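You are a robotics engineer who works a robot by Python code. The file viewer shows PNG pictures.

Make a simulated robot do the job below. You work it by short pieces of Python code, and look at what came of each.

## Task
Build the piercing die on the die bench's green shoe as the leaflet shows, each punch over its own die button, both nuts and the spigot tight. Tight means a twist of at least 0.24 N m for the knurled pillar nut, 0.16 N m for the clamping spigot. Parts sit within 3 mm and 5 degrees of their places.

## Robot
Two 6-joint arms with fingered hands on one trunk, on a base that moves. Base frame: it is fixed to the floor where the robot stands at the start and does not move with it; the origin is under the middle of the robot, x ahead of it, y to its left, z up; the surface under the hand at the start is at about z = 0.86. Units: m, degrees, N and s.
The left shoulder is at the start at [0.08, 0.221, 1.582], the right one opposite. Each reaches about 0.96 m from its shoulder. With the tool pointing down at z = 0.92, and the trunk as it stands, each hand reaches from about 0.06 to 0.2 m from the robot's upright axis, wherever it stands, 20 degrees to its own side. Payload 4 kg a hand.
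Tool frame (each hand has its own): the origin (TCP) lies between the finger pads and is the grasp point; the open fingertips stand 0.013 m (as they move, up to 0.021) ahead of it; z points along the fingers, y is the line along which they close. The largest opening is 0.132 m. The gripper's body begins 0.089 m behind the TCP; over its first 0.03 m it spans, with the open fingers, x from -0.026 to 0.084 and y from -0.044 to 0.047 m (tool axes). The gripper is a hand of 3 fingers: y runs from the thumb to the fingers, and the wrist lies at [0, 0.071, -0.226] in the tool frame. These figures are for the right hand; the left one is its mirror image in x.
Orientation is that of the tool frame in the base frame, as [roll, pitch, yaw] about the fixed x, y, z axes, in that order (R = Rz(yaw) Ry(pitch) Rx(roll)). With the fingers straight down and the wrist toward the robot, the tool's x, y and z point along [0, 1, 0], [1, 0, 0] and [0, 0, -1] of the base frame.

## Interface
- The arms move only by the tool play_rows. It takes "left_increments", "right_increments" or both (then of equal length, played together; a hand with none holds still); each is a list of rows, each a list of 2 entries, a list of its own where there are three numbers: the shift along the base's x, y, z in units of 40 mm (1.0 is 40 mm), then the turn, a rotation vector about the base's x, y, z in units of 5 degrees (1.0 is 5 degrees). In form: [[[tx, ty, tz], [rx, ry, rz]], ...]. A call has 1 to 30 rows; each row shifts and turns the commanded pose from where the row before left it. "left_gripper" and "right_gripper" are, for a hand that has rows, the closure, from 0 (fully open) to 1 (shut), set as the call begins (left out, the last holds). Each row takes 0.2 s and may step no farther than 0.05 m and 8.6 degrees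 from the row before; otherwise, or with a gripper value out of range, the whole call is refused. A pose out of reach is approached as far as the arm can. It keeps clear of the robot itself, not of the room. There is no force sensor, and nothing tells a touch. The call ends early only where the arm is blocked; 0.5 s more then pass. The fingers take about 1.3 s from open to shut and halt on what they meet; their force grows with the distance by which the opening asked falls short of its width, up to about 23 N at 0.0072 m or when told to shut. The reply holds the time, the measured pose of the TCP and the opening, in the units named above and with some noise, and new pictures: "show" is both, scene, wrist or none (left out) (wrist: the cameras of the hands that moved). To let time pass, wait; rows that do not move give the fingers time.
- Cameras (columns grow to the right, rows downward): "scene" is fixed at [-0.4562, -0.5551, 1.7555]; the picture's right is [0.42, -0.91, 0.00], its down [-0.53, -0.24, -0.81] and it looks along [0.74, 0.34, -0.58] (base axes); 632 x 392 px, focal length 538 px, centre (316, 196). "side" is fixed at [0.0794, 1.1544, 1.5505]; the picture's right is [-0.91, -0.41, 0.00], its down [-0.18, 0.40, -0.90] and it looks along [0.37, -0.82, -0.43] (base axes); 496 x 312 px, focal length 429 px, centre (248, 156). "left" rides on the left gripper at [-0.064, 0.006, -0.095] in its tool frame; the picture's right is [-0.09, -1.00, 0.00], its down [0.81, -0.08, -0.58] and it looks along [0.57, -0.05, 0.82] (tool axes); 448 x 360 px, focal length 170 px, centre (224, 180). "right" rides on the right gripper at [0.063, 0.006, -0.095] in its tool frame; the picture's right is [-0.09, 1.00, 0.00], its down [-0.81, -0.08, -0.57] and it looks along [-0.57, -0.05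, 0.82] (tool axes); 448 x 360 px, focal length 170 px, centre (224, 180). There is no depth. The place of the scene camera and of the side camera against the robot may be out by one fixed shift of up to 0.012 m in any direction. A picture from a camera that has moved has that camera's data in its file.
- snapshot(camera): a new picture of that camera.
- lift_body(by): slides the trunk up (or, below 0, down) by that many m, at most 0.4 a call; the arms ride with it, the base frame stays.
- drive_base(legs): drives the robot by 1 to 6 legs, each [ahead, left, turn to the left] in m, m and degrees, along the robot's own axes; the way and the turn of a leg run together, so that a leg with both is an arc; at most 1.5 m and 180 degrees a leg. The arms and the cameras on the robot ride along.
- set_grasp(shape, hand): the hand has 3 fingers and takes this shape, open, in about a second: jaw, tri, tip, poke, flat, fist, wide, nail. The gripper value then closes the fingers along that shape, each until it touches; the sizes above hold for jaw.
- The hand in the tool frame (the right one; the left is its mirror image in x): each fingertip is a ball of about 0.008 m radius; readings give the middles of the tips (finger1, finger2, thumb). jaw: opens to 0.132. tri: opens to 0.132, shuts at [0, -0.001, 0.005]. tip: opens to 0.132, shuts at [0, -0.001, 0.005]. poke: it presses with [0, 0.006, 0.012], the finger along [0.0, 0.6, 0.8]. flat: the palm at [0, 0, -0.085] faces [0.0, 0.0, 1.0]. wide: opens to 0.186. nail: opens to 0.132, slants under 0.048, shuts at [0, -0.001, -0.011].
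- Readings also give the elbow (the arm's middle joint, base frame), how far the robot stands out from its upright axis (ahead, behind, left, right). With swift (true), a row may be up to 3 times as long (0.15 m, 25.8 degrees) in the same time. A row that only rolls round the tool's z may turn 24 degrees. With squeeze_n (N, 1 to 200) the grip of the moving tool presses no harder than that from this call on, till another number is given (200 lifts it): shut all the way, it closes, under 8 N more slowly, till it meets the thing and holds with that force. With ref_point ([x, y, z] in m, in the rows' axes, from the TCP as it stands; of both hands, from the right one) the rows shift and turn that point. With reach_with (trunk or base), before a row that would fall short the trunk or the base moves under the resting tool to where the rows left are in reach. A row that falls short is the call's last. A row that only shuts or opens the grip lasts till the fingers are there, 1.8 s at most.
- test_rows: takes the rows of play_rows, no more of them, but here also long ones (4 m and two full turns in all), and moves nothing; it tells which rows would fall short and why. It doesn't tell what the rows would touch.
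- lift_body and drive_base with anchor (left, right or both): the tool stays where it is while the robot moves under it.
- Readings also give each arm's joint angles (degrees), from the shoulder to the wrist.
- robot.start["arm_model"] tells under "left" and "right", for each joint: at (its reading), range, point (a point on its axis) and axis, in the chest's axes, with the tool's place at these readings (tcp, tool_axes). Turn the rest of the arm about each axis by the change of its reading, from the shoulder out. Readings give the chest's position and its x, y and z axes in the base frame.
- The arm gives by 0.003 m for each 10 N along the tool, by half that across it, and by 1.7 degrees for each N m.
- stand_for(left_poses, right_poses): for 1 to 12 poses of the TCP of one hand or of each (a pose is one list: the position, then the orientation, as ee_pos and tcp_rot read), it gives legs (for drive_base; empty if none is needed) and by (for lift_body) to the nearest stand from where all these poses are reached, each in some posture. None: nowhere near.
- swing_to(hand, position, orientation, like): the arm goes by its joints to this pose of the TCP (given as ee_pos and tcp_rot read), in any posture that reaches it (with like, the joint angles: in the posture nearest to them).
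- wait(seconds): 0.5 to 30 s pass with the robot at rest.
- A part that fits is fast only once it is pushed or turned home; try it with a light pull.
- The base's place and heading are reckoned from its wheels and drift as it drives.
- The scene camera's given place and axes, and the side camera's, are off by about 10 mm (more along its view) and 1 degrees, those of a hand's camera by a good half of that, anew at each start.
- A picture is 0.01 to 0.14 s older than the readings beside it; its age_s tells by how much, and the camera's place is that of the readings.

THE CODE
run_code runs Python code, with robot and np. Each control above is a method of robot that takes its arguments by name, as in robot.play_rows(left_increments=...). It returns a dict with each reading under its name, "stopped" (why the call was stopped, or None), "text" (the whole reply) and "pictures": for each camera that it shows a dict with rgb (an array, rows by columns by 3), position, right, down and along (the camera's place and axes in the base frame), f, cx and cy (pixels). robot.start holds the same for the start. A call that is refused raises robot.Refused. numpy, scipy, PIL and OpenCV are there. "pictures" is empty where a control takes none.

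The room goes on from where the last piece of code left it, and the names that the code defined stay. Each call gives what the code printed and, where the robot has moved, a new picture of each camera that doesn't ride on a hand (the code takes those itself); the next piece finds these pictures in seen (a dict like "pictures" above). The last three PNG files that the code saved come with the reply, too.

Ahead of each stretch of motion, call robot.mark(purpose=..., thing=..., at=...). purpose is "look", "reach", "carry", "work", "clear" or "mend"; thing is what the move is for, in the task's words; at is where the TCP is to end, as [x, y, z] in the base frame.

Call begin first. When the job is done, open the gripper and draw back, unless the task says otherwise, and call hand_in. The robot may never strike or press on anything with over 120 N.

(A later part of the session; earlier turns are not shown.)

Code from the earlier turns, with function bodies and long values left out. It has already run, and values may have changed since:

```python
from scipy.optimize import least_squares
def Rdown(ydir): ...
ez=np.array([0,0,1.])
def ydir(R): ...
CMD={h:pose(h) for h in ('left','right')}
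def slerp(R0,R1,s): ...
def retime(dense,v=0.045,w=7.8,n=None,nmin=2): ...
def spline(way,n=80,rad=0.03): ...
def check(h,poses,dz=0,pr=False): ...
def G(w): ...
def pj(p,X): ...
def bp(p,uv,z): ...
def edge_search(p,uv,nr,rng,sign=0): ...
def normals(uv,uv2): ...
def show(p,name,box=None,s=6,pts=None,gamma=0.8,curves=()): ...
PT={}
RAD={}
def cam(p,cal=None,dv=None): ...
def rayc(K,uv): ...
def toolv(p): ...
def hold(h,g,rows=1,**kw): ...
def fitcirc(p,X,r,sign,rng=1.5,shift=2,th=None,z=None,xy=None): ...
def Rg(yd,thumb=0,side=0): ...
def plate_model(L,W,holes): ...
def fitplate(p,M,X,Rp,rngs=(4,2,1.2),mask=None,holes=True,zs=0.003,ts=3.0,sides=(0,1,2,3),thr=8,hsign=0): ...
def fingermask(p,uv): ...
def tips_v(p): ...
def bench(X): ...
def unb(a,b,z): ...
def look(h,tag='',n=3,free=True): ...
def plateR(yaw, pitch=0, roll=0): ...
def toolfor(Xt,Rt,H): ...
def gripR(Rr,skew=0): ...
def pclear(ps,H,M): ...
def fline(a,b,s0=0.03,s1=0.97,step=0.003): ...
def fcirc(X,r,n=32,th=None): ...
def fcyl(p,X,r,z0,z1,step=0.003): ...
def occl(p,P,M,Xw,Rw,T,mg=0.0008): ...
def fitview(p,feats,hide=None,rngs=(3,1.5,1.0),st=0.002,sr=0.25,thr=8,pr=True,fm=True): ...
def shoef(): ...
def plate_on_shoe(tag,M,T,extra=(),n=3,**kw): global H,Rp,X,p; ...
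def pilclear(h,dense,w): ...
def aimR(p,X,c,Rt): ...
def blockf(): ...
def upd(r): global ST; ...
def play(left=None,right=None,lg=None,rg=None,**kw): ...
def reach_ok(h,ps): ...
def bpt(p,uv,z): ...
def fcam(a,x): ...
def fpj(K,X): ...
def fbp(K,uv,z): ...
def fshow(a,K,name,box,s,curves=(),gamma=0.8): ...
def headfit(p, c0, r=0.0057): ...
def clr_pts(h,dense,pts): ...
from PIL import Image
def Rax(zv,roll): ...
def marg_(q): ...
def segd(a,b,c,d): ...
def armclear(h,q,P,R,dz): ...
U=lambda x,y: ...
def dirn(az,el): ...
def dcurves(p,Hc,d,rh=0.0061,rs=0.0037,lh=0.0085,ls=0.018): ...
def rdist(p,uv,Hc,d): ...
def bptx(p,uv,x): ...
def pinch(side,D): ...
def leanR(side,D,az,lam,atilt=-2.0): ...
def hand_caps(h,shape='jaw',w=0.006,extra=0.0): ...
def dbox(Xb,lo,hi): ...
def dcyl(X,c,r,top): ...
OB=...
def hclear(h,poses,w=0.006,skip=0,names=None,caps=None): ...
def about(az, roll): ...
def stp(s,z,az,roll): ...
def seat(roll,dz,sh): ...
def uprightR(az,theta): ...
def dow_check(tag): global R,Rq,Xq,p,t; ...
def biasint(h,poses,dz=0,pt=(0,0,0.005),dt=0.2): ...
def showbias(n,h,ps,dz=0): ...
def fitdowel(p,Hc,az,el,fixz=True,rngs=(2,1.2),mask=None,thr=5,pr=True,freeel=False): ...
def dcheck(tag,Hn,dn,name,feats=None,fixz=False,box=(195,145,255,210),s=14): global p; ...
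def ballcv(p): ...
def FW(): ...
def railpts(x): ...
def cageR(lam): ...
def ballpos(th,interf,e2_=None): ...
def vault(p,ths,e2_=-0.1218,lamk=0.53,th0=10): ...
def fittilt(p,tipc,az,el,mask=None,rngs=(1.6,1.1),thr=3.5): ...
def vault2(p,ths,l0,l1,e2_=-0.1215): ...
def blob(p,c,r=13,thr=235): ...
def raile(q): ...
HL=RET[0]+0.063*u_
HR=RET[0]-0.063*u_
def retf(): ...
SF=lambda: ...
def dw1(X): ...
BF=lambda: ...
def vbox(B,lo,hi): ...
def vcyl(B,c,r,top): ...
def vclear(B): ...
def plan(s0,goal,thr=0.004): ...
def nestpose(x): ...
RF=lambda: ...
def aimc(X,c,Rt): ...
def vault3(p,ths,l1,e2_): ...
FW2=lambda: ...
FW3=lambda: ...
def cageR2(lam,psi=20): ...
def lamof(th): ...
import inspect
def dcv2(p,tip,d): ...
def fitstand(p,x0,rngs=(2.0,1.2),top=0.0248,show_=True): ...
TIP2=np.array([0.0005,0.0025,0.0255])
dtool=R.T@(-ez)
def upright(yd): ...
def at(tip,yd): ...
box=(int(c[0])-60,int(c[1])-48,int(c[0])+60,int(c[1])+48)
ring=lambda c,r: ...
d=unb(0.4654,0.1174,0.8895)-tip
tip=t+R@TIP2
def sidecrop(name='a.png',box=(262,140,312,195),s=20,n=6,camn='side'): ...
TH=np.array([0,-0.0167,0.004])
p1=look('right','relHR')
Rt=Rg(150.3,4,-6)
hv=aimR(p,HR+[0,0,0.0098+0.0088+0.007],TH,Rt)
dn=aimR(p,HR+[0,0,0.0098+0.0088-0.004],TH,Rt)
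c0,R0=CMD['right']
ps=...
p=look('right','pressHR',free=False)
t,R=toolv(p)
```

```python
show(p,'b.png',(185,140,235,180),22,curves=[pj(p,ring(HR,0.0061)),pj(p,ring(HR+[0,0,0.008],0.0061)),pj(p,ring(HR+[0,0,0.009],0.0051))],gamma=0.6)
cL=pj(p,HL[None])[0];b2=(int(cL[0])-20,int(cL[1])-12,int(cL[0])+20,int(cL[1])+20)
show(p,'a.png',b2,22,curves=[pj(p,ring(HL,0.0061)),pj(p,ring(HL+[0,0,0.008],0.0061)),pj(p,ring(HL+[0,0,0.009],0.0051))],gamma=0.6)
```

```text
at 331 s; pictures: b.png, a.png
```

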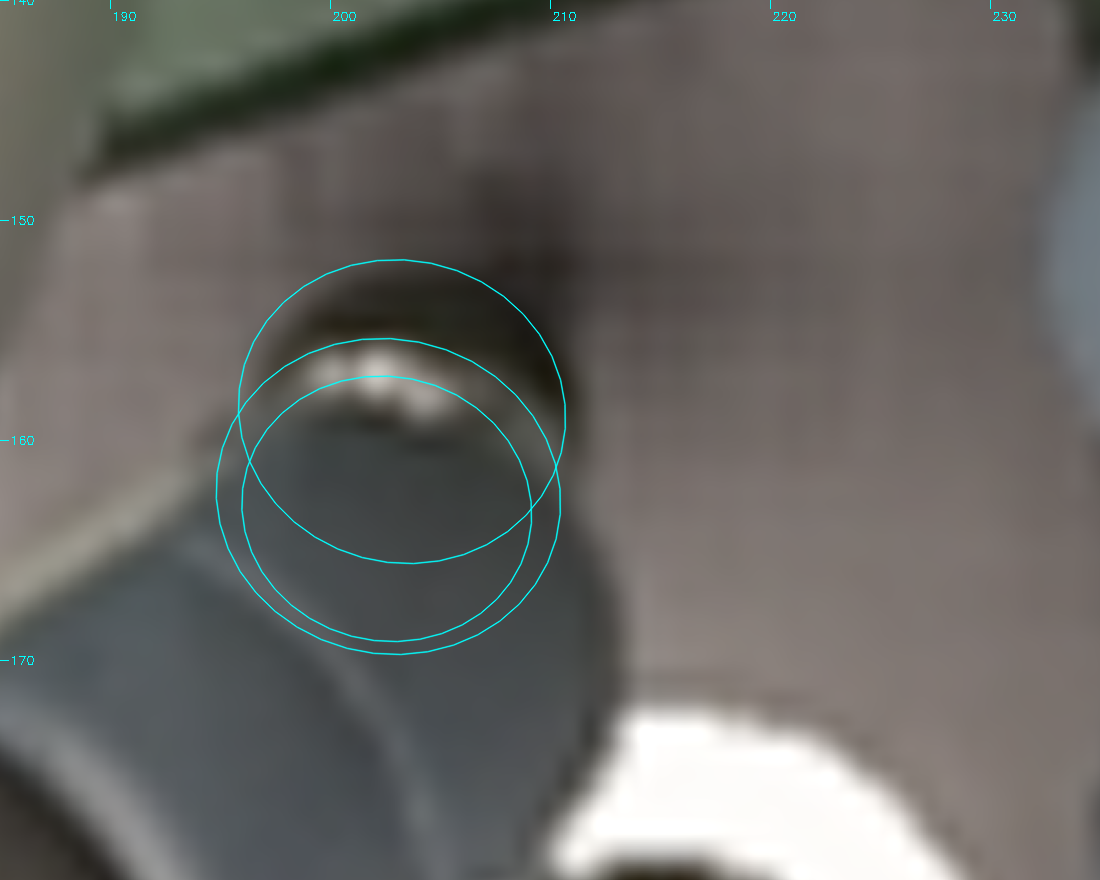

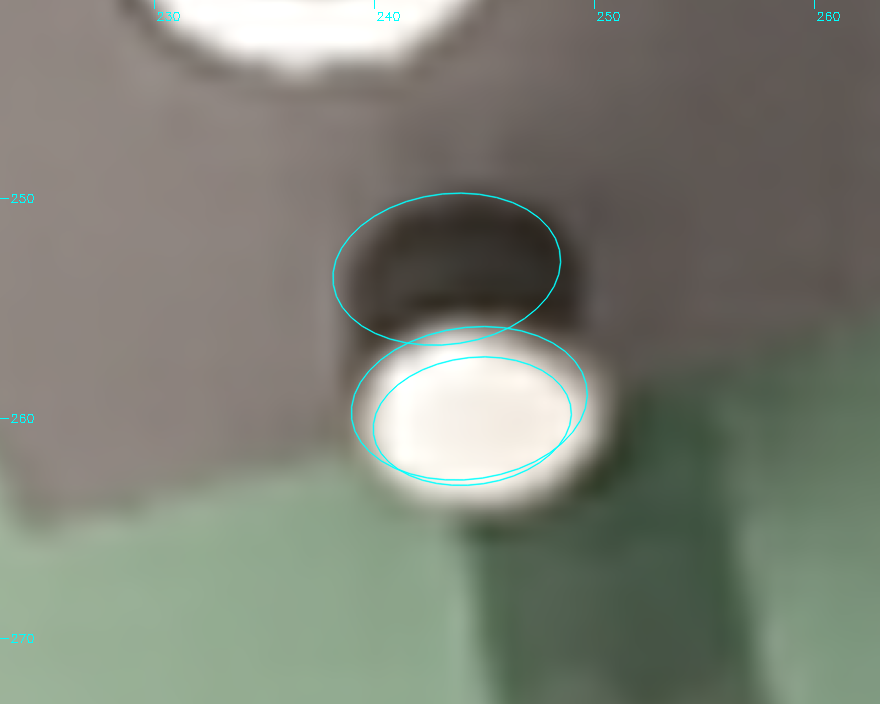

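```python
pl=look('left','tray');
for k in ('sp1','sp2','spr1','spr2','nut1','nut2'):print(k,PT.get(k),RAD.get(k),RAD.get(k+':i'))
cv=[pj(pl,ring(PT[k],r)) for k,r in(('sp1',.0135),('sp2',.0135),('sp1',.0083),('sp2',.0083),('spr1',.0145),('spr2',.0145),('nut1',.017),('nut2',.017))]
show(pl,'a.png',(140,60,320,220),7,curves=cv,gamma=0.7);show(pl,'b.png')
```

```text
view 161 left tool [0.6169 0.3284 0.9814] ydir 119.96 tilt 0.37 off cmd mm [0.5  0.24 1.43] deg [-0.34  0.15 -0.04]
sp1 [0.6614 0.3233 0.8916] None 0.008158763709523077
sp2 [0.6163 0.3283 0.8917] None 0.008166640397572908
spr1 [0.6768 0.3687 0.9077] None 0.00815484604362781
spr2 [0.5946 0.2932 0.9078] None 0.008157537709941367
nut1 [0.6068 0.3805 0.8817] None None
nut2 [0.6673 0.2737 0.8807] None None
at 331 s; pictures: a.png, b.png
```

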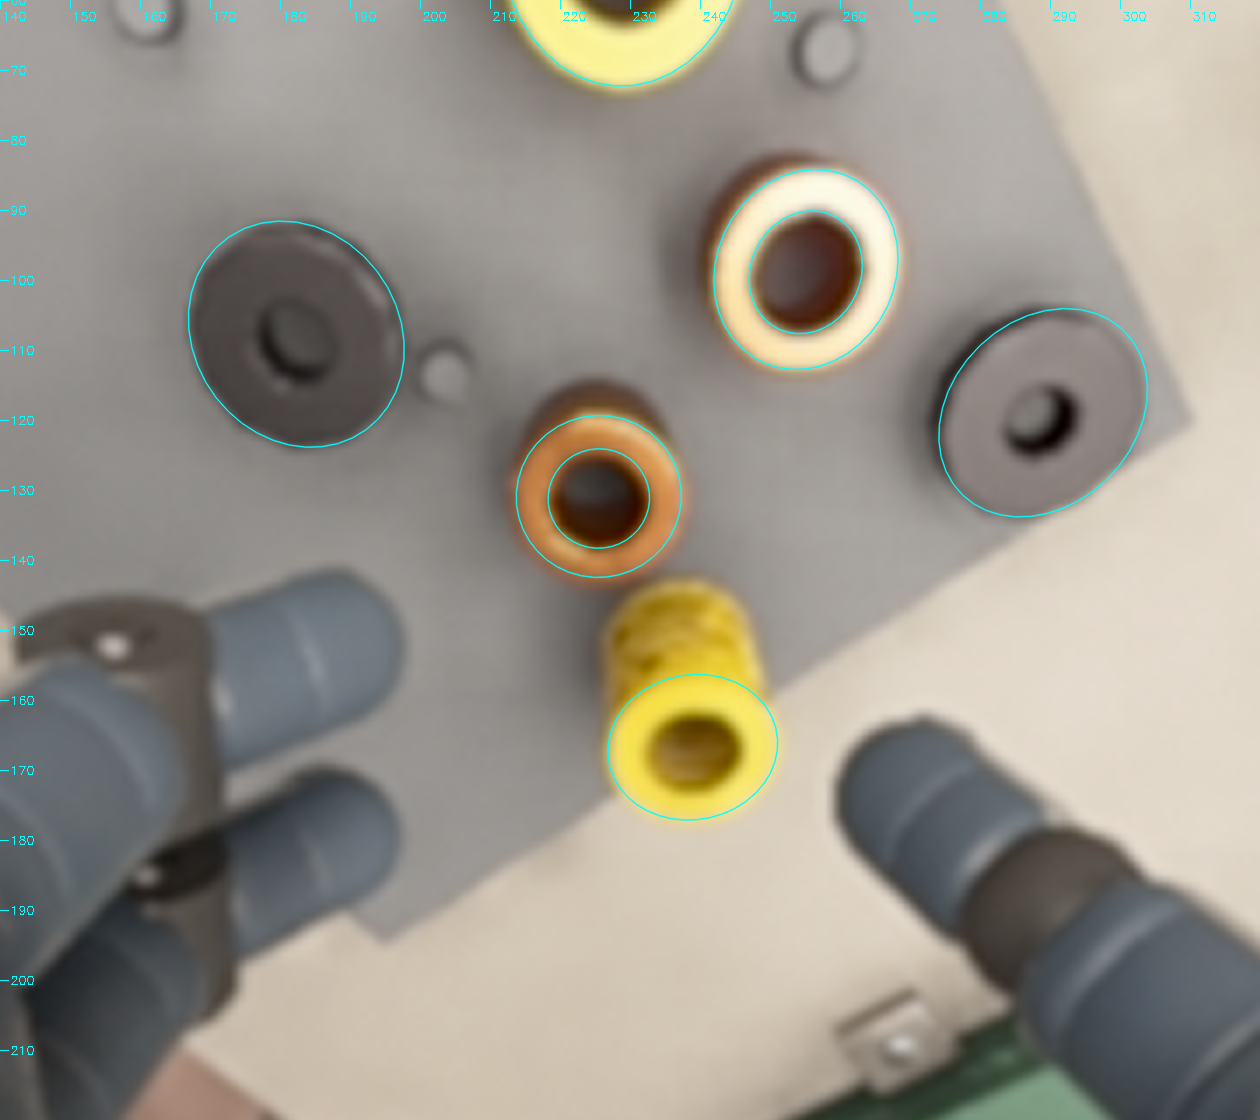

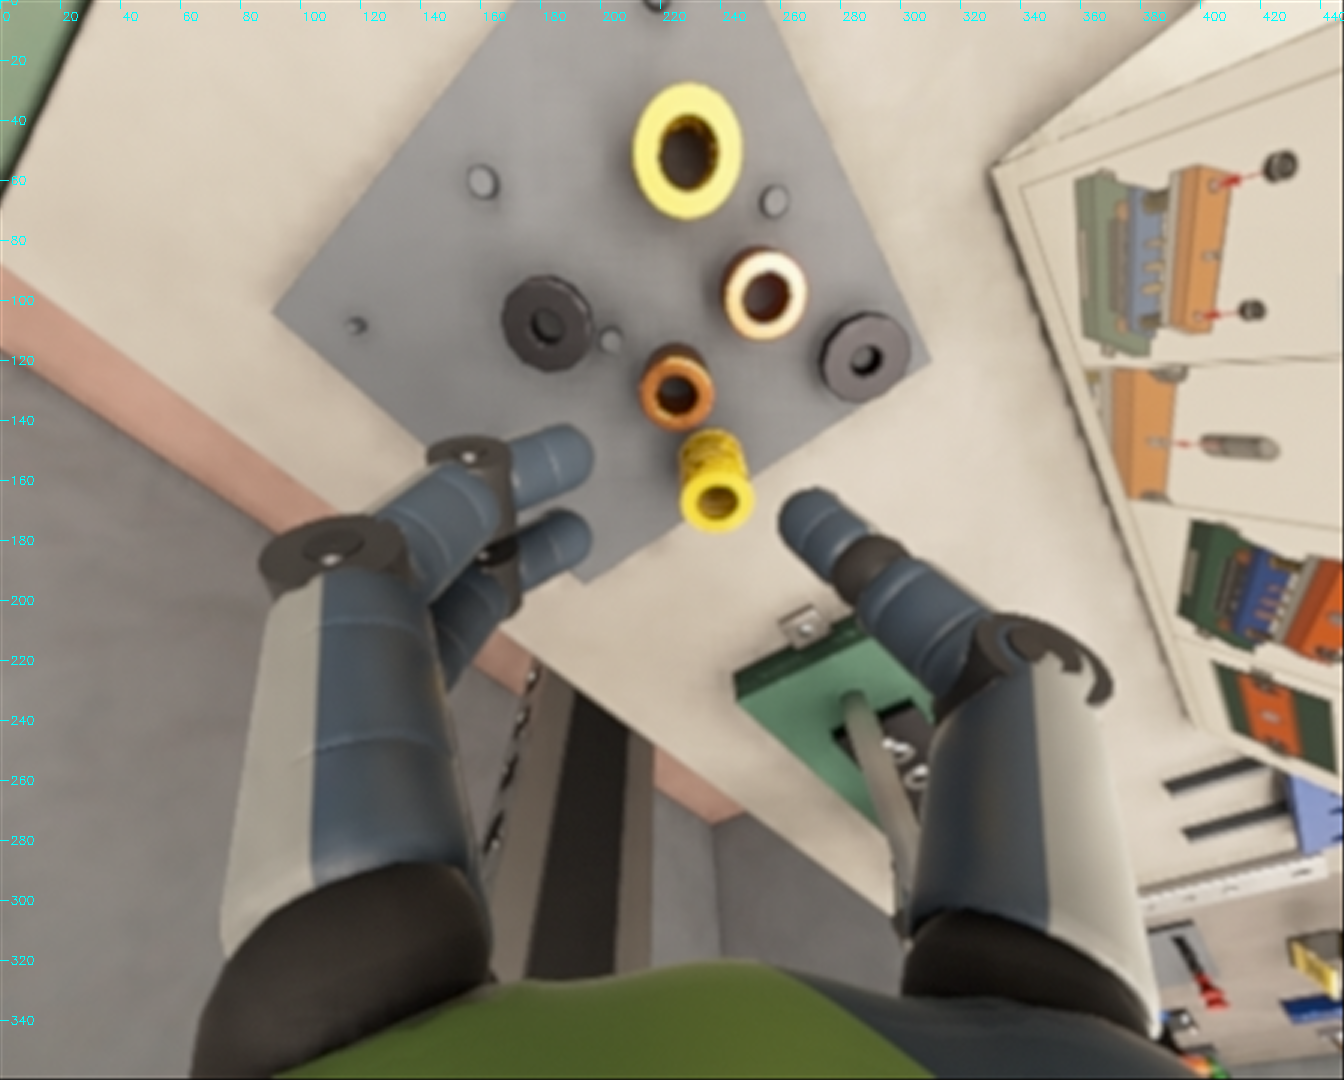

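```python
def cyl(c,r,z0,z1):
    c=np.array(c[:2])
    def f(X):
        a=np.linalg.norm(X[:2]-c)-r;b=max(X[2]-z1,z0-X[2])
        return np.hypot(max(a,0),max(b,0))+min(max(a,b),0)
    return f
for k,r in(('sp1',.0135),('sp2',.0135),('spr1',.0147),('spr2',.0147),('nut1',.0175),('nut2',.0175)):OB[k]=cyl(PT[k],r,0.866,PT[k][2])
OB['peg']=cyl(bp(pl,(203.6,113.5),0.869),0.0045,0.86,0.869)
print(list(OB))
NSP=np.array([0,0.002,0.0046])
Rs=Rg(120,1.4)
g_sp2=aimR(pl,np.r_[PT['sp2'][:2],0.8805],NSP,Rs)
print(g_sp2[0],hclear('left',[g_sp2,(g_sp2[0]+[0,0,0.01],Rs),(g_sp2[0]+[0,0,0.02],Rs)],w=0.031))
BLc=np.array([0.656,-0.270,0.881])
c0,R0=CMD['right']
wayR=[(c0+[0,0,0.022],R0),(unb(0.51,0.121,0.955),Rg(151,0,-3)),(unb(0.565,0.085,0.965),Rdown(154)),(unb(0.66,-0.04,0.965),Rdown(161)),(np.r_[BLc[:2],0.94],Rdown(164))]
psR=retime(spline([CMD['right']]+wayR,rad=0.03),0.04,7.8)
print(len(psR),reach_ok('right',psR),hclear('right',psR,w=0.016),hclear('right',psR[7:],w=0.07))
for q in psR:print(np.round(bench(q[0]),4),round(ydir(q[1]),1))
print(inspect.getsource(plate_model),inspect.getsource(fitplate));print([k for k in PT])
```

```text
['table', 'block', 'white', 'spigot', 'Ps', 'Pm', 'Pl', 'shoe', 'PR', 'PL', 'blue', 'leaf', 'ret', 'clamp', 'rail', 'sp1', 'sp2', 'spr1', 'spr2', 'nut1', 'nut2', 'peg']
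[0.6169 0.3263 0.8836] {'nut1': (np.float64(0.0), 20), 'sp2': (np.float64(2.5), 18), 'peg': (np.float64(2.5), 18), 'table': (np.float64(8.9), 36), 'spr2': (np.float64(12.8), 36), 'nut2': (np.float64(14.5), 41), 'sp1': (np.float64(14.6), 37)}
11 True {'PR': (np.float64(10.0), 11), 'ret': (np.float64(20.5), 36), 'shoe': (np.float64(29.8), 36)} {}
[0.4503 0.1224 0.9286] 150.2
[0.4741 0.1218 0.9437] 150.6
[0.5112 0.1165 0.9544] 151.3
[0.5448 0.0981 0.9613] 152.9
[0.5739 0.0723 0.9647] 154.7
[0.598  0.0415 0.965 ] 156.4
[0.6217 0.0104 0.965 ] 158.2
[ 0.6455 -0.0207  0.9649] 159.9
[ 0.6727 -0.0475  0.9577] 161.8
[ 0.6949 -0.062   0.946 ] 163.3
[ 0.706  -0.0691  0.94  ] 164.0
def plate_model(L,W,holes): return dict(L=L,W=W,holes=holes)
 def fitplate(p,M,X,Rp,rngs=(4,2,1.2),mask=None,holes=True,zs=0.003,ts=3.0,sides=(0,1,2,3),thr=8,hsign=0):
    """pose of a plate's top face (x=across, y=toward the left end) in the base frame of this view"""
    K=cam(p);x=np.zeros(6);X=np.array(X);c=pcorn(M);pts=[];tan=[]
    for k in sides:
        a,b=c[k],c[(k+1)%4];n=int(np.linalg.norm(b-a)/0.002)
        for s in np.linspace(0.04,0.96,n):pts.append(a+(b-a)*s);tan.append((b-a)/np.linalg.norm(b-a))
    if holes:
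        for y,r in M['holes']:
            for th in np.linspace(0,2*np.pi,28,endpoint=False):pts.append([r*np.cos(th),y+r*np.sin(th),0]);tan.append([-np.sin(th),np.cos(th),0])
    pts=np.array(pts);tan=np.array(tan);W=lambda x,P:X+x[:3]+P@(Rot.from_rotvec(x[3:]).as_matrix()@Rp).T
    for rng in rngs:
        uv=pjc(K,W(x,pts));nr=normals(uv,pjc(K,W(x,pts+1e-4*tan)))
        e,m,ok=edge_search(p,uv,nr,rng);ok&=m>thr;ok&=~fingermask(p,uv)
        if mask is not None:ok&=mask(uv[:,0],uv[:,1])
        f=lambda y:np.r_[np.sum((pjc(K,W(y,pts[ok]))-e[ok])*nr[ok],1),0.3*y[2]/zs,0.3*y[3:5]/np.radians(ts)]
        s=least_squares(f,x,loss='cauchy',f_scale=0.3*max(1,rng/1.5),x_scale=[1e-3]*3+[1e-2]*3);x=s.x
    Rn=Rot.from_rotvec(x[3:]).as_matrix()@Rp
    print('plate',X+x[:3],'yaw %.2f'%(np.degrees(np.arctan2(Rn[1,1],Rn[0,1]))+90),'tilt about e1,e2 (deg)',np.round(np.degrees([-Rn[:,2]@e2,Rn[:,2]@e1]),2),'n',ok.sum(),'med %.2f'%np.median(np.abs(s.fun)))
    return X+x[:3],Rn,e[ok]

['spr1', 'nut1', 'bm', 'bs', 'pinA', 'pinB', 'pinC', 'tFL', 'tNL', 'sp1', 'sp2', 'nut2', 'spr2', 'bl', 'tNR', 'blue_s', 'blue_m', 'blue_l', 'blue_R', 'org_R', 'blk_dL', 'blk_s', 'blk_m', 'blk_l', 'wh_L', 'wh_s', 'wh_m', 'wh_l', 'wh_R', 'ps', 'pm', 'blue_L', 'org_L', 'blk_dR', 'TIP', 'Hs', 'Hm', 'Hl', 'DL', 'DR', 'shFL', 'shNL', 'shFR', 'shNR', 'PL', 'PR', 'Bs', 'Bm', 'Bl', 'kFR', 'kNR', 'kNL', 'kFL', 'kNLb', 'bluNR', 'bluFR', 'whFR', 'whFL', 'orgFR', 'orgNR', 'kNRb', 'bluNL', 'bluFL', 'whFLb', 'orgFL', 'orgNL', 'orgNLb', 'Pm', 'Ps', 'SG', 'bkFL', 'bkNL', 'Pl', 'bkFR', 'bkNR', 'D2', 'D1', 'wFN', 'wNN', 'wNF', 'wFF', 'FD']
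at 331 s; pictures: scene, side
```

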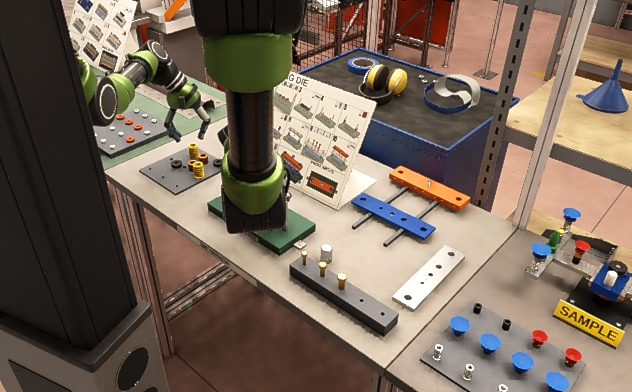

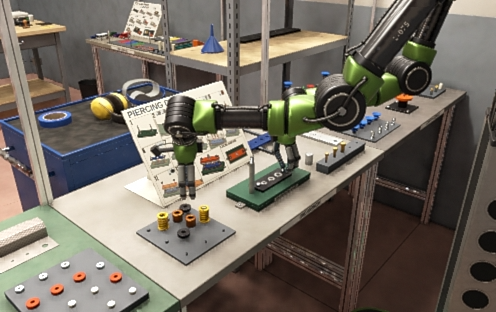

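```python
for nm in('sp2','sp1'):
  for yd in range(100,175,8):
    for zc in(0.8815,):
        Rs=Rg(yd,1.4);q=(np.r_[PT[nm][:2],zc]-Rs@NSP,Rs)
        names=[k for k in OB if k!=nm and not(nm=='sp1' and k=='sp2')]
        print(nm,yd,zc,{k:float(v[0]) for k,v in hclear('left',[q,(q[0]+[0,0,0.012],Rs),(q[0]+[0,0,0.025],Rs)],w=0.030,names=names).items() if v[0]<14},round(check('left',[q])))
```

```text
sp2 100 0.8815 {'spr2': 3.6, 'nut1': 5.6, 'peg': 7.7, 'table': 11.5} -50
sp2 108 0.8815 {'nut1': 3.6, 'peg': 6.1, 'spr2': 7.8, 'table': 11.5} 20
sp2 116 0.8815 {'nut1': 2.1, 'peg': 5.1, 'table': 11.5, 'spr2': 11.5} 29
sp2 124 0.8815 {'nut1': 1.6, 'peg': 4.7, 'table': 11.5, 'sp1': 12.0} 34
sp2 132 0.8815 {'nut1': 1.9, 'peg': 4.7, 'sp1': 7.4, 'table': 11.5} 39
sp2 140 0.8815 {'sp1': 2.4, 'nut1': 3.0, 'peg': 5.1, 'table': 11.5} 42
sp2 148 0.8815 {'sp1': -2.5, 'nut1': 4.8, 'peg': 6.2, 'table': 11.5, 'spr2': 13.2} 45
sp2 156 0.8815 {'sp1': -6.8, 'nut1': 7.2, 'peg': 7.9, 'spr2': 9.9, 'table': 11.5} 47
sp2 164 0.8815 {'sp1': -9.5, 'spr2': 6.6, 'peg': 10.2, 'nut1': 10.2, 'table': 11.5} 38
sp2 172 0.8815 {'sp1': -10.5, 'spr2': 3.4, 'table': 11.5, 'peg': 12.7, 'nut1': 13.1} 26
sp1 100 0.8815 {'spr1': -11.7, 'nut2': -3.8, 'table': 11.5} -50
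sp1 108 0.8815 {'spr1': -7.6, 'nut2': -2.9, 'table': 11.5} -50
sp1 116 0.8815 {'spr1': -2.8, 'nut2': -1.0, 'table': 11.5} -50
sp1 124 0.8815 {'nut2': 1.8, 'spr1': 2.3, 'table': 11.5} -50
sp1 132 0.8815 {'nut2': 5.2, 'spr1': 6.7, 'table': 11.5} -50
sp1 140 0.8815 {'nut2': 8.9, 'spr1': 10.1, 'table': 11.5} -50
sp1 148 0.8815 {'table': 11.5, 'nut2': 12.8, 'spr1': 13.2} -50
sp1 156 0.8815 {'table': 11.5} 25
sp1 164 0.8815 {'table': 11.5} 29
sp1 172 0.8815 {'table': 11.5, 'spr2': 12.2} 29
at 331 s; pictures: none, as the robot has not moved
```

```python
Rs=Rg(110,1.4)
g_sp2=aimR(pl,np.r_[PT['sp2'][:2],0.882],NSP,Rs)
hvl=(g_sp2[0]+[0,0,0.022],g_sp2[1])
psL=retime(spline([CMD['left'],(g_sp2[0]+[0,0,0.05],g_sp2[1]),hvl],rad=0.02),0.03,7.8,n=len(psR))
assert reach_ok('left',psL)
robot.mark(purpose='reach',thing='brown spacer',at=[float(x) for x in g_sp2[0]])
play(left=psL,right=psR,lg=G(0.030),rg=G(0.016))
pl=look('left','sp2hov');pr=look('right','bluehov')
X,r,rms,e=fitcirc(pl,PT['sp2'],0.0135,0);print(X,r,rms,PT['sp2'])
X2,r2,rms2,e2_=fitcirc(pl,PT['sp2'],0.0082,0);print(X2,r2,rms2)
show(pl,'a.png',(170,100,290,210),9,pts=np.r_[e,e2_],gamma=0.7);show(pr,'b.png')
```

```text
left t=335.1 pos [0.6176 0.3253 0.9094] err mm [ 1.1 -0.8  2.3] deg [-0.24  0.02  0.17] w 0.0303 q [ 17.9  30.   43.   40.1 -75.2  80.8] chest z 1.5802
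right t=335.1 pos [ 0.655  -0.2709  0.9404] err mm [-1.  -0.9  0.4] deg [-0.18 -0.26 -0.4 ] w 0.0146 q [   3.5   20.8   62.7  -12.   -44.5 -161.5] chest z 1.5802
view 162 left tool [0.6174 0.3253 0.9083] ydir 110.27 tilt 1.45 off cmd mm [ 0.82 -0.83  1.17] deg [-0.22  0.09  0.23]
view 163 right tool [ 0.6553 -0.271   0.9404] ydir 163.54 tilt 0.36 off cmd mm [-0.69 -1.01  0.41] deg [-0.19 -0.3  -0.46]
[0.6171 0.3282 0.8917] 0.013900902957403833 0.40192751947151345 [0.6163 0.3283 0.8917]
[0.617  0.3281 0.8917] 0.008281049922163844 0.13370388668086555
at 335 s; pictures: scene, side, a.png, b.png
```

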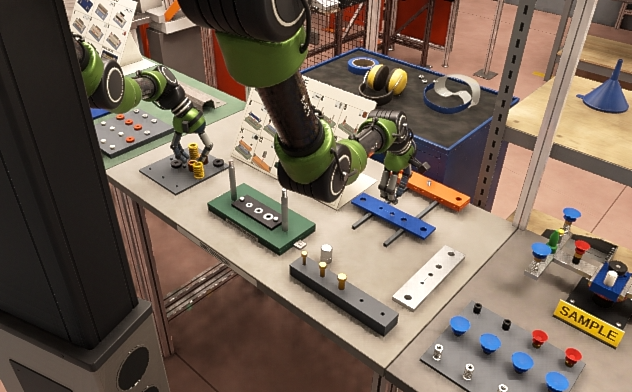

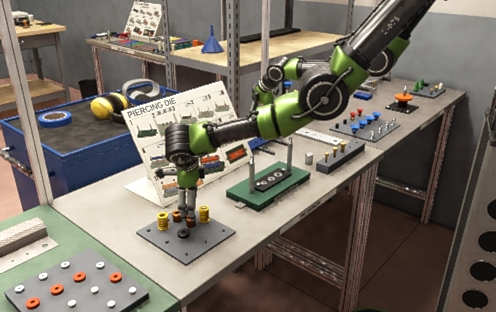

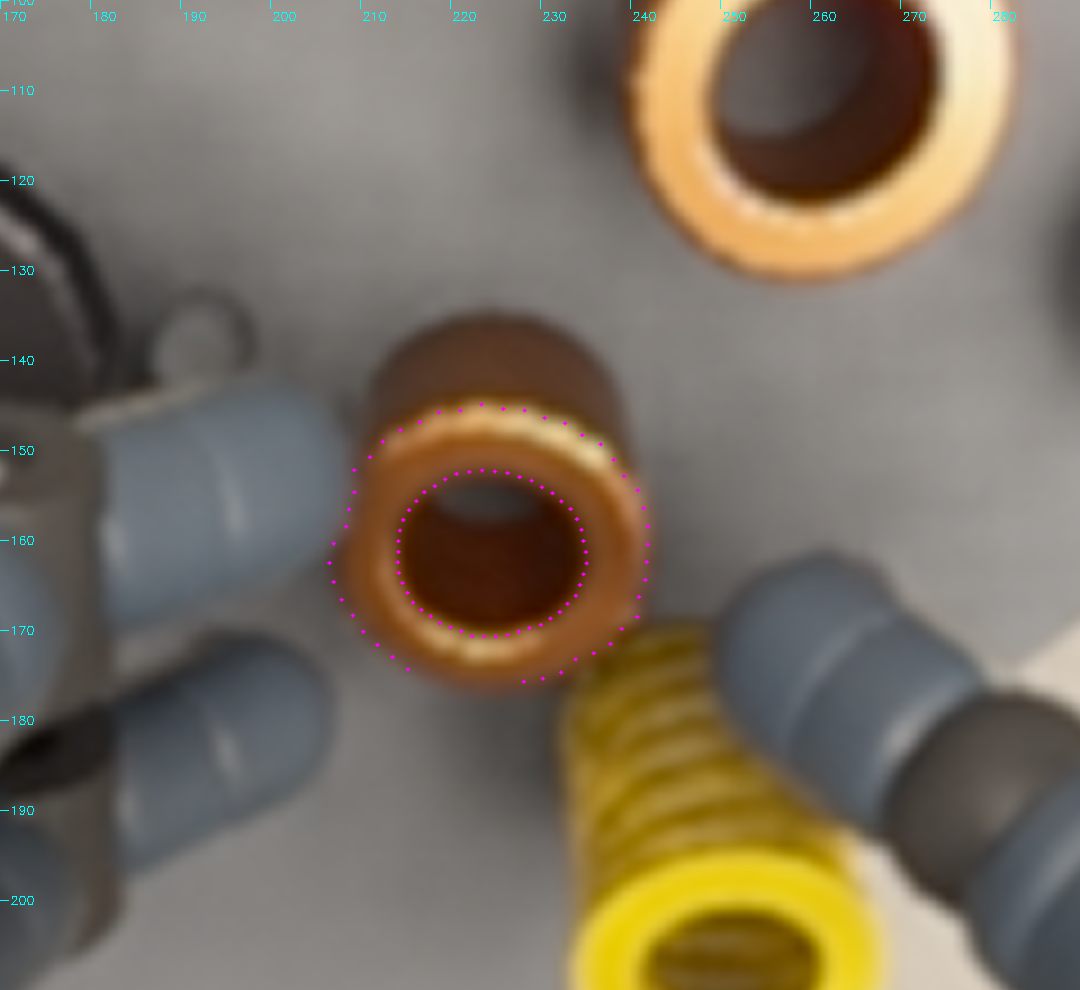

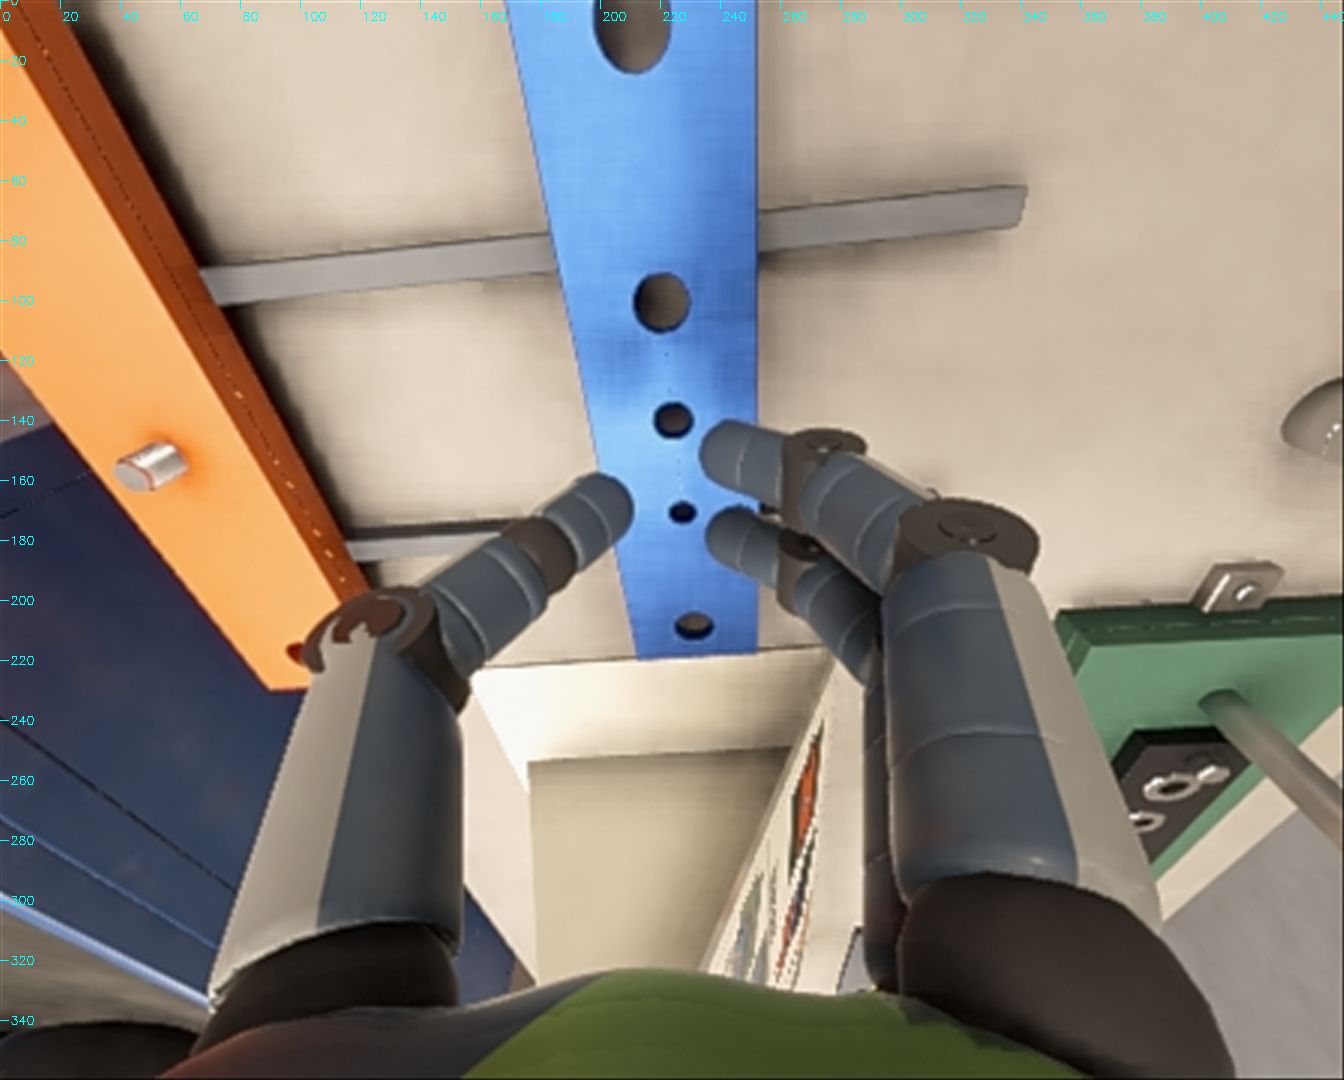

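```python
g=aimR(pl,np.r_[X2[:2],0.882],NSP,Rs);c0=CMD['left'][0]
play(left=[((c0+g[0])/2+[0,0,0.001],g[1]),(g[0]+[0,0,0.003],g[1]),g])
robot.mark(purpose='carry',thing='brown spacer',at=[float(PT['PR'][0]),float(PT['PR'][1]),0.926])
hold('left',1.0,squeeze_n=10)
pl=look('left','sp2grip');t,R=toolv(pl)
X2,r2,rms2,e2_=fitcirc(pl,X2,0.0082,0);print(X2,r2,rms2,'in tool',np.round(R.T@(X2-t)*1e3,1))
print([np.round(R.T@(c-t)*1e3,1) for c in tips_v(pl)])
show(pl,'a.png',(170,120,290,230),9,pts=e2_,gamma=0.7)
print(PT['PR'],PT['PL'],PT['TIP'])
```

```text
left t=336.1 pos [0.6173 0.3268 0.8866] err mm [ 0.4 -0.1  1.2] deg [-0.06  0.25 -0.07] w 0.0303 q [ 17.9  34.4  31.1  41.6 -69.9  75.2] chest z 1.5802
left t=337.5 pos [0.6169 0.3264 0.8866] err mm [-0.  -0.5  1.2] deg [-0.06  0.25 -0.07] w 0.022 q [ 17.9  34.2  31.5  41.5 -70.   75.4] chest z 1.5802
view 164 left tool [0.6175 0.3261 0.8868] ydir 109.73 tilt 1.55 off cmd mm [ 0.59 -0.79  1.41] deg [-0.08  0.16 -0.03]
[0.6146 0.3267 0.8917] 0.008223562968293277 0.21720235633757742 in tool [ 2.6  1.7 -4.8]
[array([-11.1,  17. ,   4.8]), array([11.9, 19. ,  4.7]), array([ -0.5, -18.1,   3.5])]
[ 0.4694 -0.0525  1.0042] [0.524  0.1287 1.0042] [0.0003 0.0006 0.    ]
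at 338 s; pictures: scene, side, a.png
```

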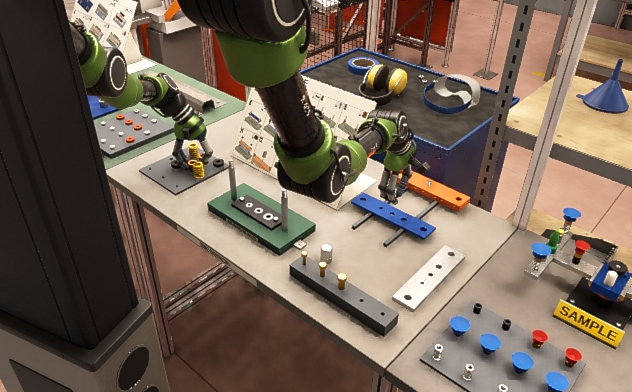

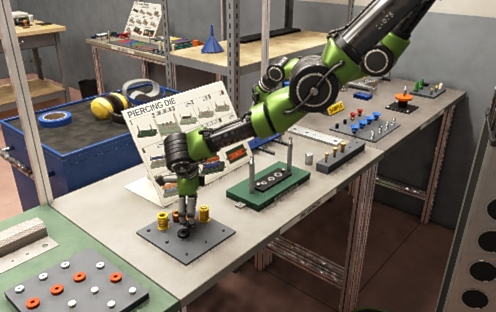

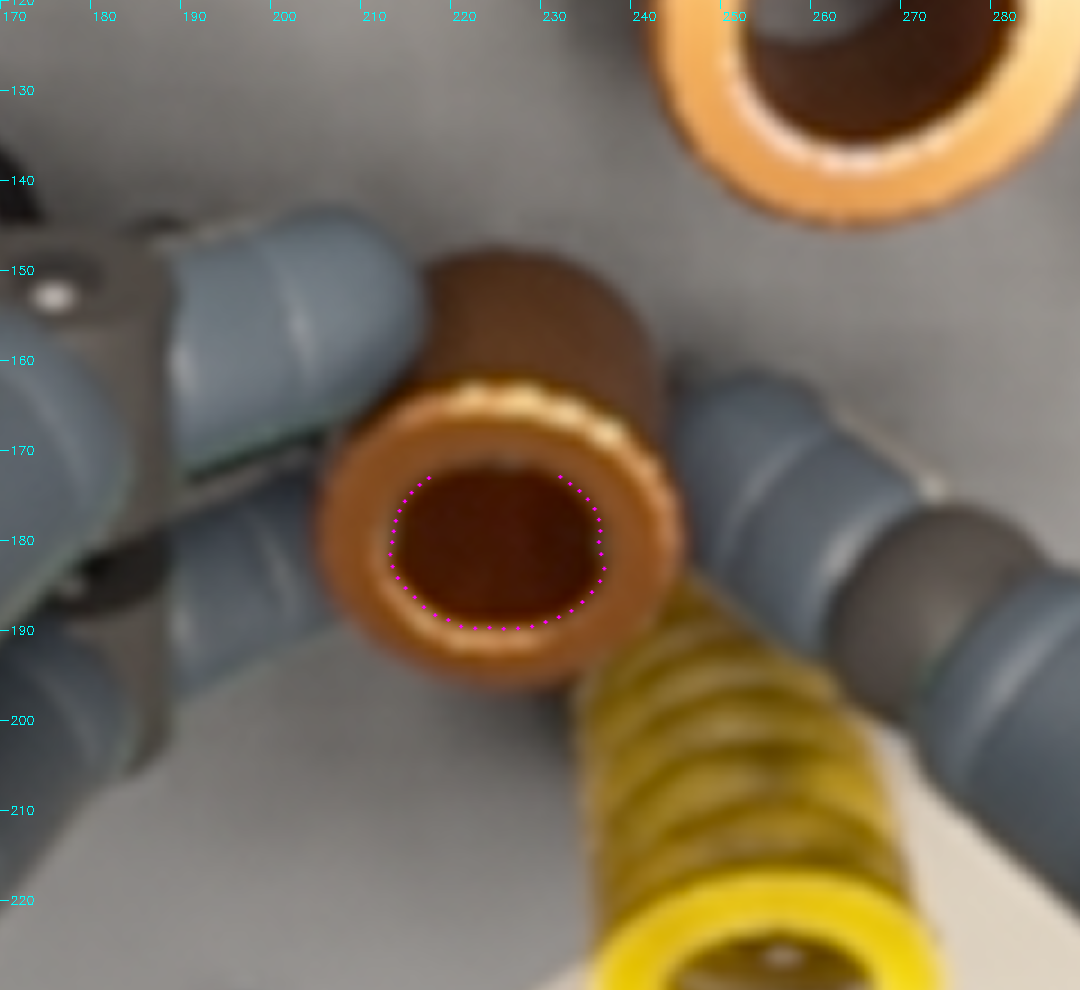

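```python
RsG=R.copy();SPt=np.array([0.0022,0.0017,-0.0048]);SPax=R.T@(-ez);SPb=SPt+0.0257*SPax
print(SPb)
c0,R0=CMD['left'];off=c0-t
PRt=PT['PR'].copy();PLt=PT['PL'].copy()
hv=(PRt+[0,0,0.012]-RsG@SPb+off,R0)
way=[(c0+[0,0,0.07],R0),(np.r_[c0[:2]*0.75+hv[0][:2]*0.25,1.05],R0),(hv[0]+[0.012,0.03,0.012],R0),hv]
ps=retime(spline([CMD['left']]+way,rad=0.04),0.04,7.8)
ps=[(c0+[0,0,0.005],R0)]+ps
print(len(ps),reach_ok('left',ps),check('left',ps+[(hv[0]-[0,0,0.11],R0)]),hclear('left',ps[3:],w=0.022,names=['PL','PR','leaf','spr1','spr2','sp1']))
for q in ps:print(np.round(q[0],4))
```

```text
[0.0022 0.001  0.0209]
16 True 22.04543044367084 {'PR': (np.float64(21.0), 36)}
[0.6169 0.3269 0.8904]
[0.6169 0.3269 0.8996]
[0.6168 0.3267 0.928 ]
[0.6123 0.3149 0.9638]
[0.6029 0.2905 0.9917]
[0.5929 0.2642 1.0179]
[0.5818 0.2354 1.0403]
[0.5686 0.2008 1.0495]
[0.5549 0.1649 1.0494]
[0.5412 0.1291 1.0491]
[0.5275 0.0932 1.0487]
[0.5138 0.0573 1.0484]
[0.5002 0.0215 1.0481]
[ 0.4864 -0.0143  1.0466]
[ 0.4763 -0.0401  1.0406]
[ 0.4714 -0.0525  1.0357]
at 338 s; pictures: scene, side
```

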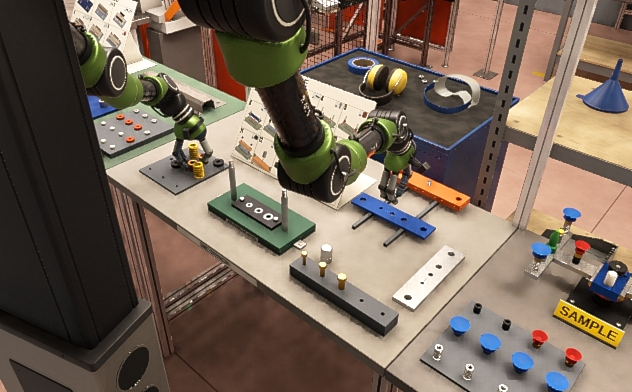

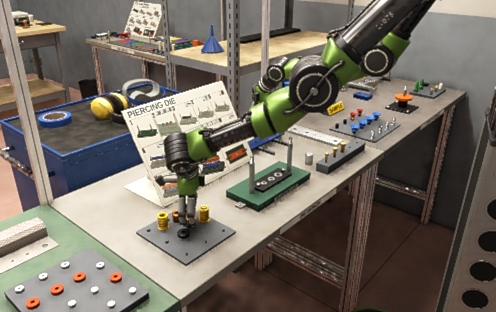

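```python
play(left=ps)
pl=look('left','sp2overPR')
def pillarf(p,Pc,z0=0.89,z1=0.98,r=0.008):
    o=cam(p)[0];v=(o-Pc)[:2];D=np.linalg.norm(v);a0=np.arctan2(v[1],v[0]);da=np.arccos(r/D);out=[]
    for sg in(1,-1):
        xy=Pc[:2]+r*np.array([np.cos(a0+sg*da),np.sin(a0+sg*da)]);out.append(fline(np.r_[xy,z0],np.r_[xy,z1]))
    return out
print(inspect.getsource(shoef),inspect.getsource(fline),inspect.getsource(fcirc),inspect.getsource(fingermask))
show(pl,'a.png',curves=[pj(pl,f[0]) for f in shoef()+pillarf(pl,PRt)+pillarf(pl,PLt)])
```

```text
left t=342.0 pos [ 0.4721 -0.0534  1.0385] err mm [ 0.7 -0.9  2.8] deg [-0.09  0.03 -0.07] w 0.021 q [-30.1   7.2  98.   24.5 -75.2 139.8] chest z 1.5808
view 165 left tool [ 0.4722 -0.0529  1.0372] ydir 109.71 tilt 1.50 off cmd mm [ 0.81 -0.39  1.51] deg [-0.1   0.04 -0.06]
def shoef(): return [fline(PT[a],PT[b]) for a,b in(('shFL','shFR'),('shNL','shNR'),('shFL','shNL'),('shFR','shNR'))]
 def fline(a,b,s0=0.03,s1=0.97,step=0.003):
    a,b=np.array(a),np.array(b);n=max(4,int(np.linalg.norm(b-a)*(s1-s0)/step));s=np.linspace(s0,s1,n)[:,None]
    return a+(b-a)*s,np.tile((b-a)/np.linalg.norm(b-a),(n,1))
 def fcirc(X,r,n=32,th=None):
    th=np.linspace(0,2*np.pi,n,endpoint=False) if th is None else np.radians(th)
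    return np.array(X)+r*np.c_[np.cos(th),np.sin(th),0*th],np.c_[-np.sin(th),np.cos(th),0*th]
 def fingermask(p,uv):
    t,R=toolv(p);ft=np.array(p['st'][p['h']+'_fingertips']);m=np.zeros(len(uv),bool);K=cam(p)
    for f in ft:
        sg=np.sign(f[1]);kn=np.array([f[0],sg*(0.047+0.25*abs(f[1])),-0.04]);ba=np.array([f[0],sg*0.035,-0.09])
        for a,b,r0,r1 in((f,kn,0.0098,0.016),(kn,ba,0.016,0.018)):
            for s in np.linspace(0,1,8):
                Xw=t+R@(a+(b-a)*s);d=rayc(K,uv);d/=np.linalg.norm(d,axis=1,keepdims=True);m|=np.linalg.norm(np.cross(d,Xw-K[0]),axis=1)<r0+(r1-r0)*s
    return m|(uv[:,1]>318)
at 342 s; pictures: scene, side, a.png
```

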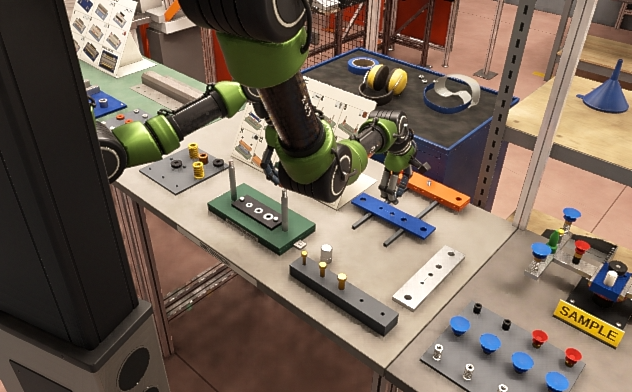

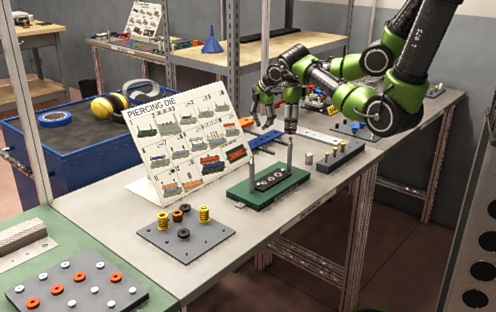

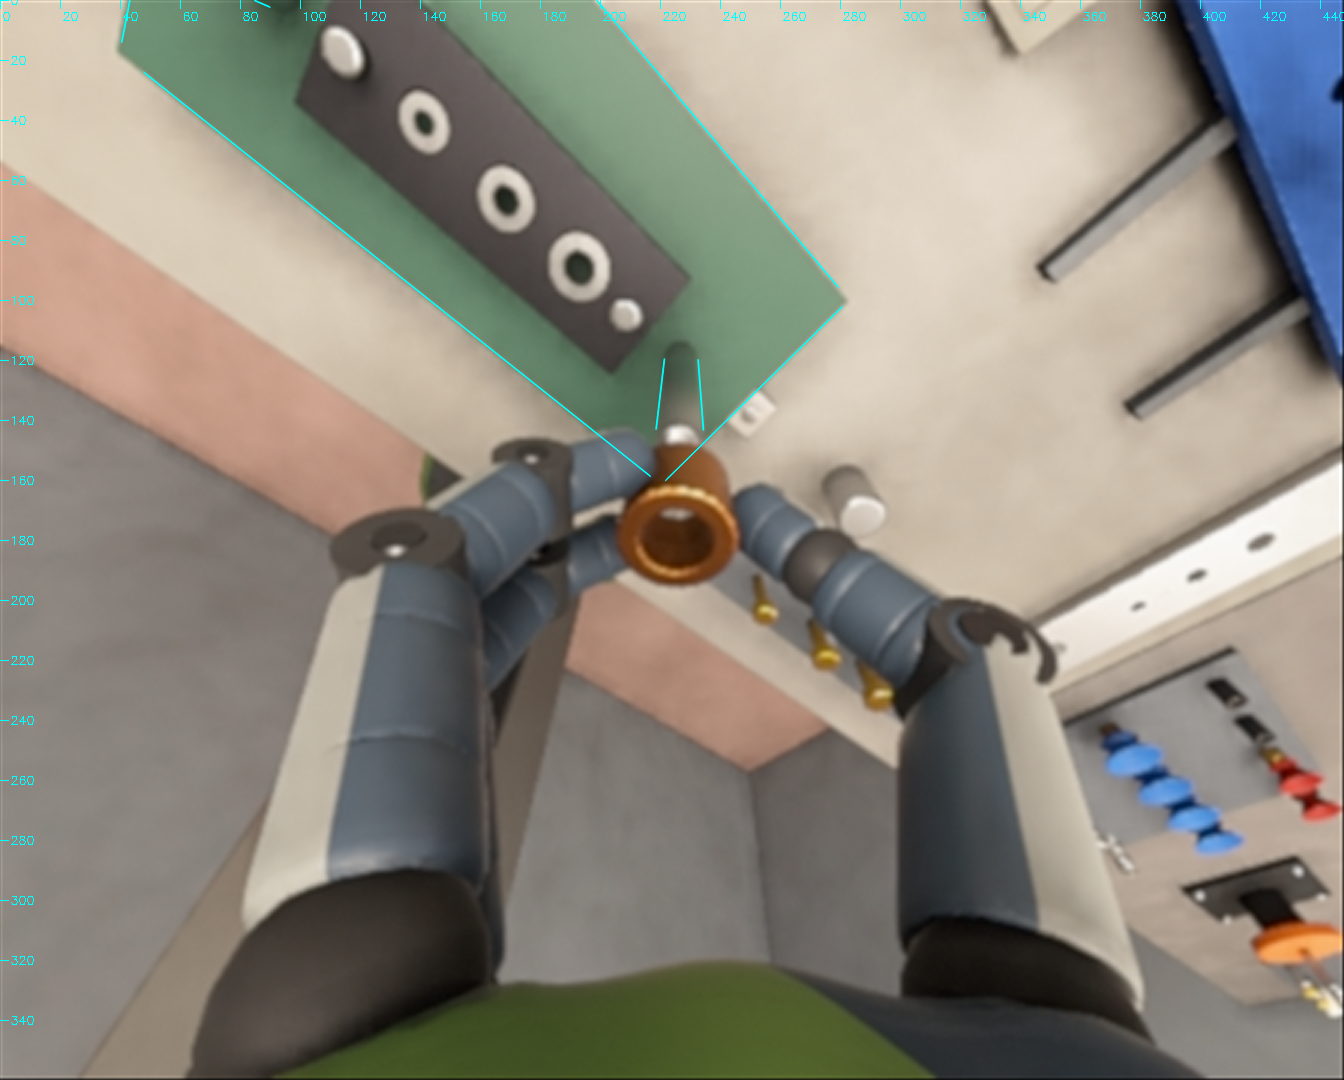

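```python
def btnf():return [fcirc(PT['Bs'],0.0088),fcirc(PT['Bm'],0.0108),fcirc(PT['Bl'],0.0128)]
def hideheld(p,cs,r):
    """mask of pixels hidden by held spheres"""
    K=cam(p)
    def f(P,uv):
        d=rayc(K,uv);d/=np.linalg.norm(d,axis=1,keepdims=True);m=np.zeros(len(uv),bool)
        for c in cs:m|=np.linalg.norm(np.cross(d,c-K[0]),axis=1)<r
        return m
    return f
def fittube(p,top,ax,ro,ri,L,ch=0.001,rngs=(2.0,1.2),thr=5,sa=3.0,sz=0.001,fm=True):
    """top centre & axis (pointing down) of a held tube; world frame"""
    top=np.array(top,float);ax=np.array(ax,float);o=cam(p)[0]
    def model(x):
        c=top+x[:3];u0=np.cross(ax,[0.3,0.9,0.1]);u0/=np.linalg.norm(u0);d=ax+x[3]*u0+x[4]*np.cross(ax,u0);d/=np.linalg.norm(d)
        m=(o-c)-d*((o-c)@d);D=np.linalg.norm(m);m/=D;n=np.cross(d,m);P=[];T=[];I=[]
        def add(s,r,aa,i):
            for a in aa:P.append(c+s*d+r*(np.cos(a)*m+np.sin(a)*n));T.append(-np.sin(a)*m+np.cos(a)*n);I.append(i)
        da=np.arccos(ro/D)
        add(L-ch,ro,np.linspace(-da+.1,da-.1,19),0);add(ch*0.6,ro-ch*0.15,np.linspace(da+.1,2*np.pi-da-.1,23),1)
        if ri:add(ch,ri,np.linspace(1.3,2*np.pi-1.3,17),2)
        for sg in(1,-1):
            for s in np.linspace(0.15*L,0.85*L,7):P.append(c+s*d+ro*(np.cos(da)*m+sg*np.sin(da)*n));T.append(d);I.append(3)
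        return np.array(P),np.array(T),np.array(I),c,d
    x=np.zeros(5)
    for rng in rngs:
        P,T,I=model(x)[:3];uv=pj(p,P);nr=normals(uv,pj(p,P+1e-4*T));e,m,ok=edge_search(p,uv,nr,rng);ok&=m>thr
        s=least_squares(lambda y:np.r_[np.sum((pj(p,model(y)[0][ok])-e[ok])*nr[ok],1),0.3*y[2]/sz,0.3*y[3:]/np.radians(sa)],x,loss='cauchy',f_scale=0.35,x_scale=[1e-3]*3+[.02]*2);x=s.x
    P,T,I,c,d=model(x);r=s.fun[:ok.sum()]
    print('tube top',np.round(c,4),'axis',np.round(d,3),[(int((I[ok]==i).sum()),round(float(np.median(r[I[ok]==i])),2)) for i in range(4) if (I[ok]==i).any()])
    return c,d,e[ok],pj(p,P)
t,R=toolv(pl)
hide=hideheld(pl,[t+R@(SPt+s*SPax) for s in(0.002,0.012,0.024)],0.0155)
e=fitview(pl,shoef()+btnf()+pillarf(pl,PRt,0.89,0.975),hide=hide);t,R=toolv(pl)
c,d,e2_,uv=fittube(pl,t+R@SPt,R@SPax,0.0135,0.0083,0.0257)
print('in tool',np.round(R.T@(c-t)*1e3,1),np.round(R.T@d,3),'bottom - pillar',np.round((c+0.0257*d-PRt)*1e3,1))
show(pl,'a.png',(185,105,265,205),12,pts=np.r_[e,e2_],gamma=0.7,curves=[pj(pl,ring(np.r_[PRt[:2],0.983],0.008)),pj(pl,ring(np.r_[PRt[:2],0.983],0.006)),pj(pl,ring(np.r_[PRt[:2],0.8845],0.008))])
```

```text
fitview d mm [-0.08  0.32 -0.56] +- [0.75 0.43 0.31] deg [-0.11 -0.08  0.12] | per feat (n,mean,med): [(44, 0.01, 0.12), (69, 0.03, 0.11), (4, -0.04, 0.12), (29, -0.0, 0.12), (32, 0.12, 0.12), (32, 0.11, 0.13), (32, 0.11, 0.12), (16, -0.07, 0.25), (25, 0.27, 0.38)]
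tube top [ 0.4715 -0.0516  1.0446] axis [-0.008  0.    -1.   ] [(14, 0.05), (23, -0.04), (17, -0.01), (11, -0.01)]
in tool [ 0.3  1.6 -8. ] [ 0.009 -0.021  1.   ] bottom - pillar [ 2.   0.9 14.7]
at 342 s; pictures: a.png
```

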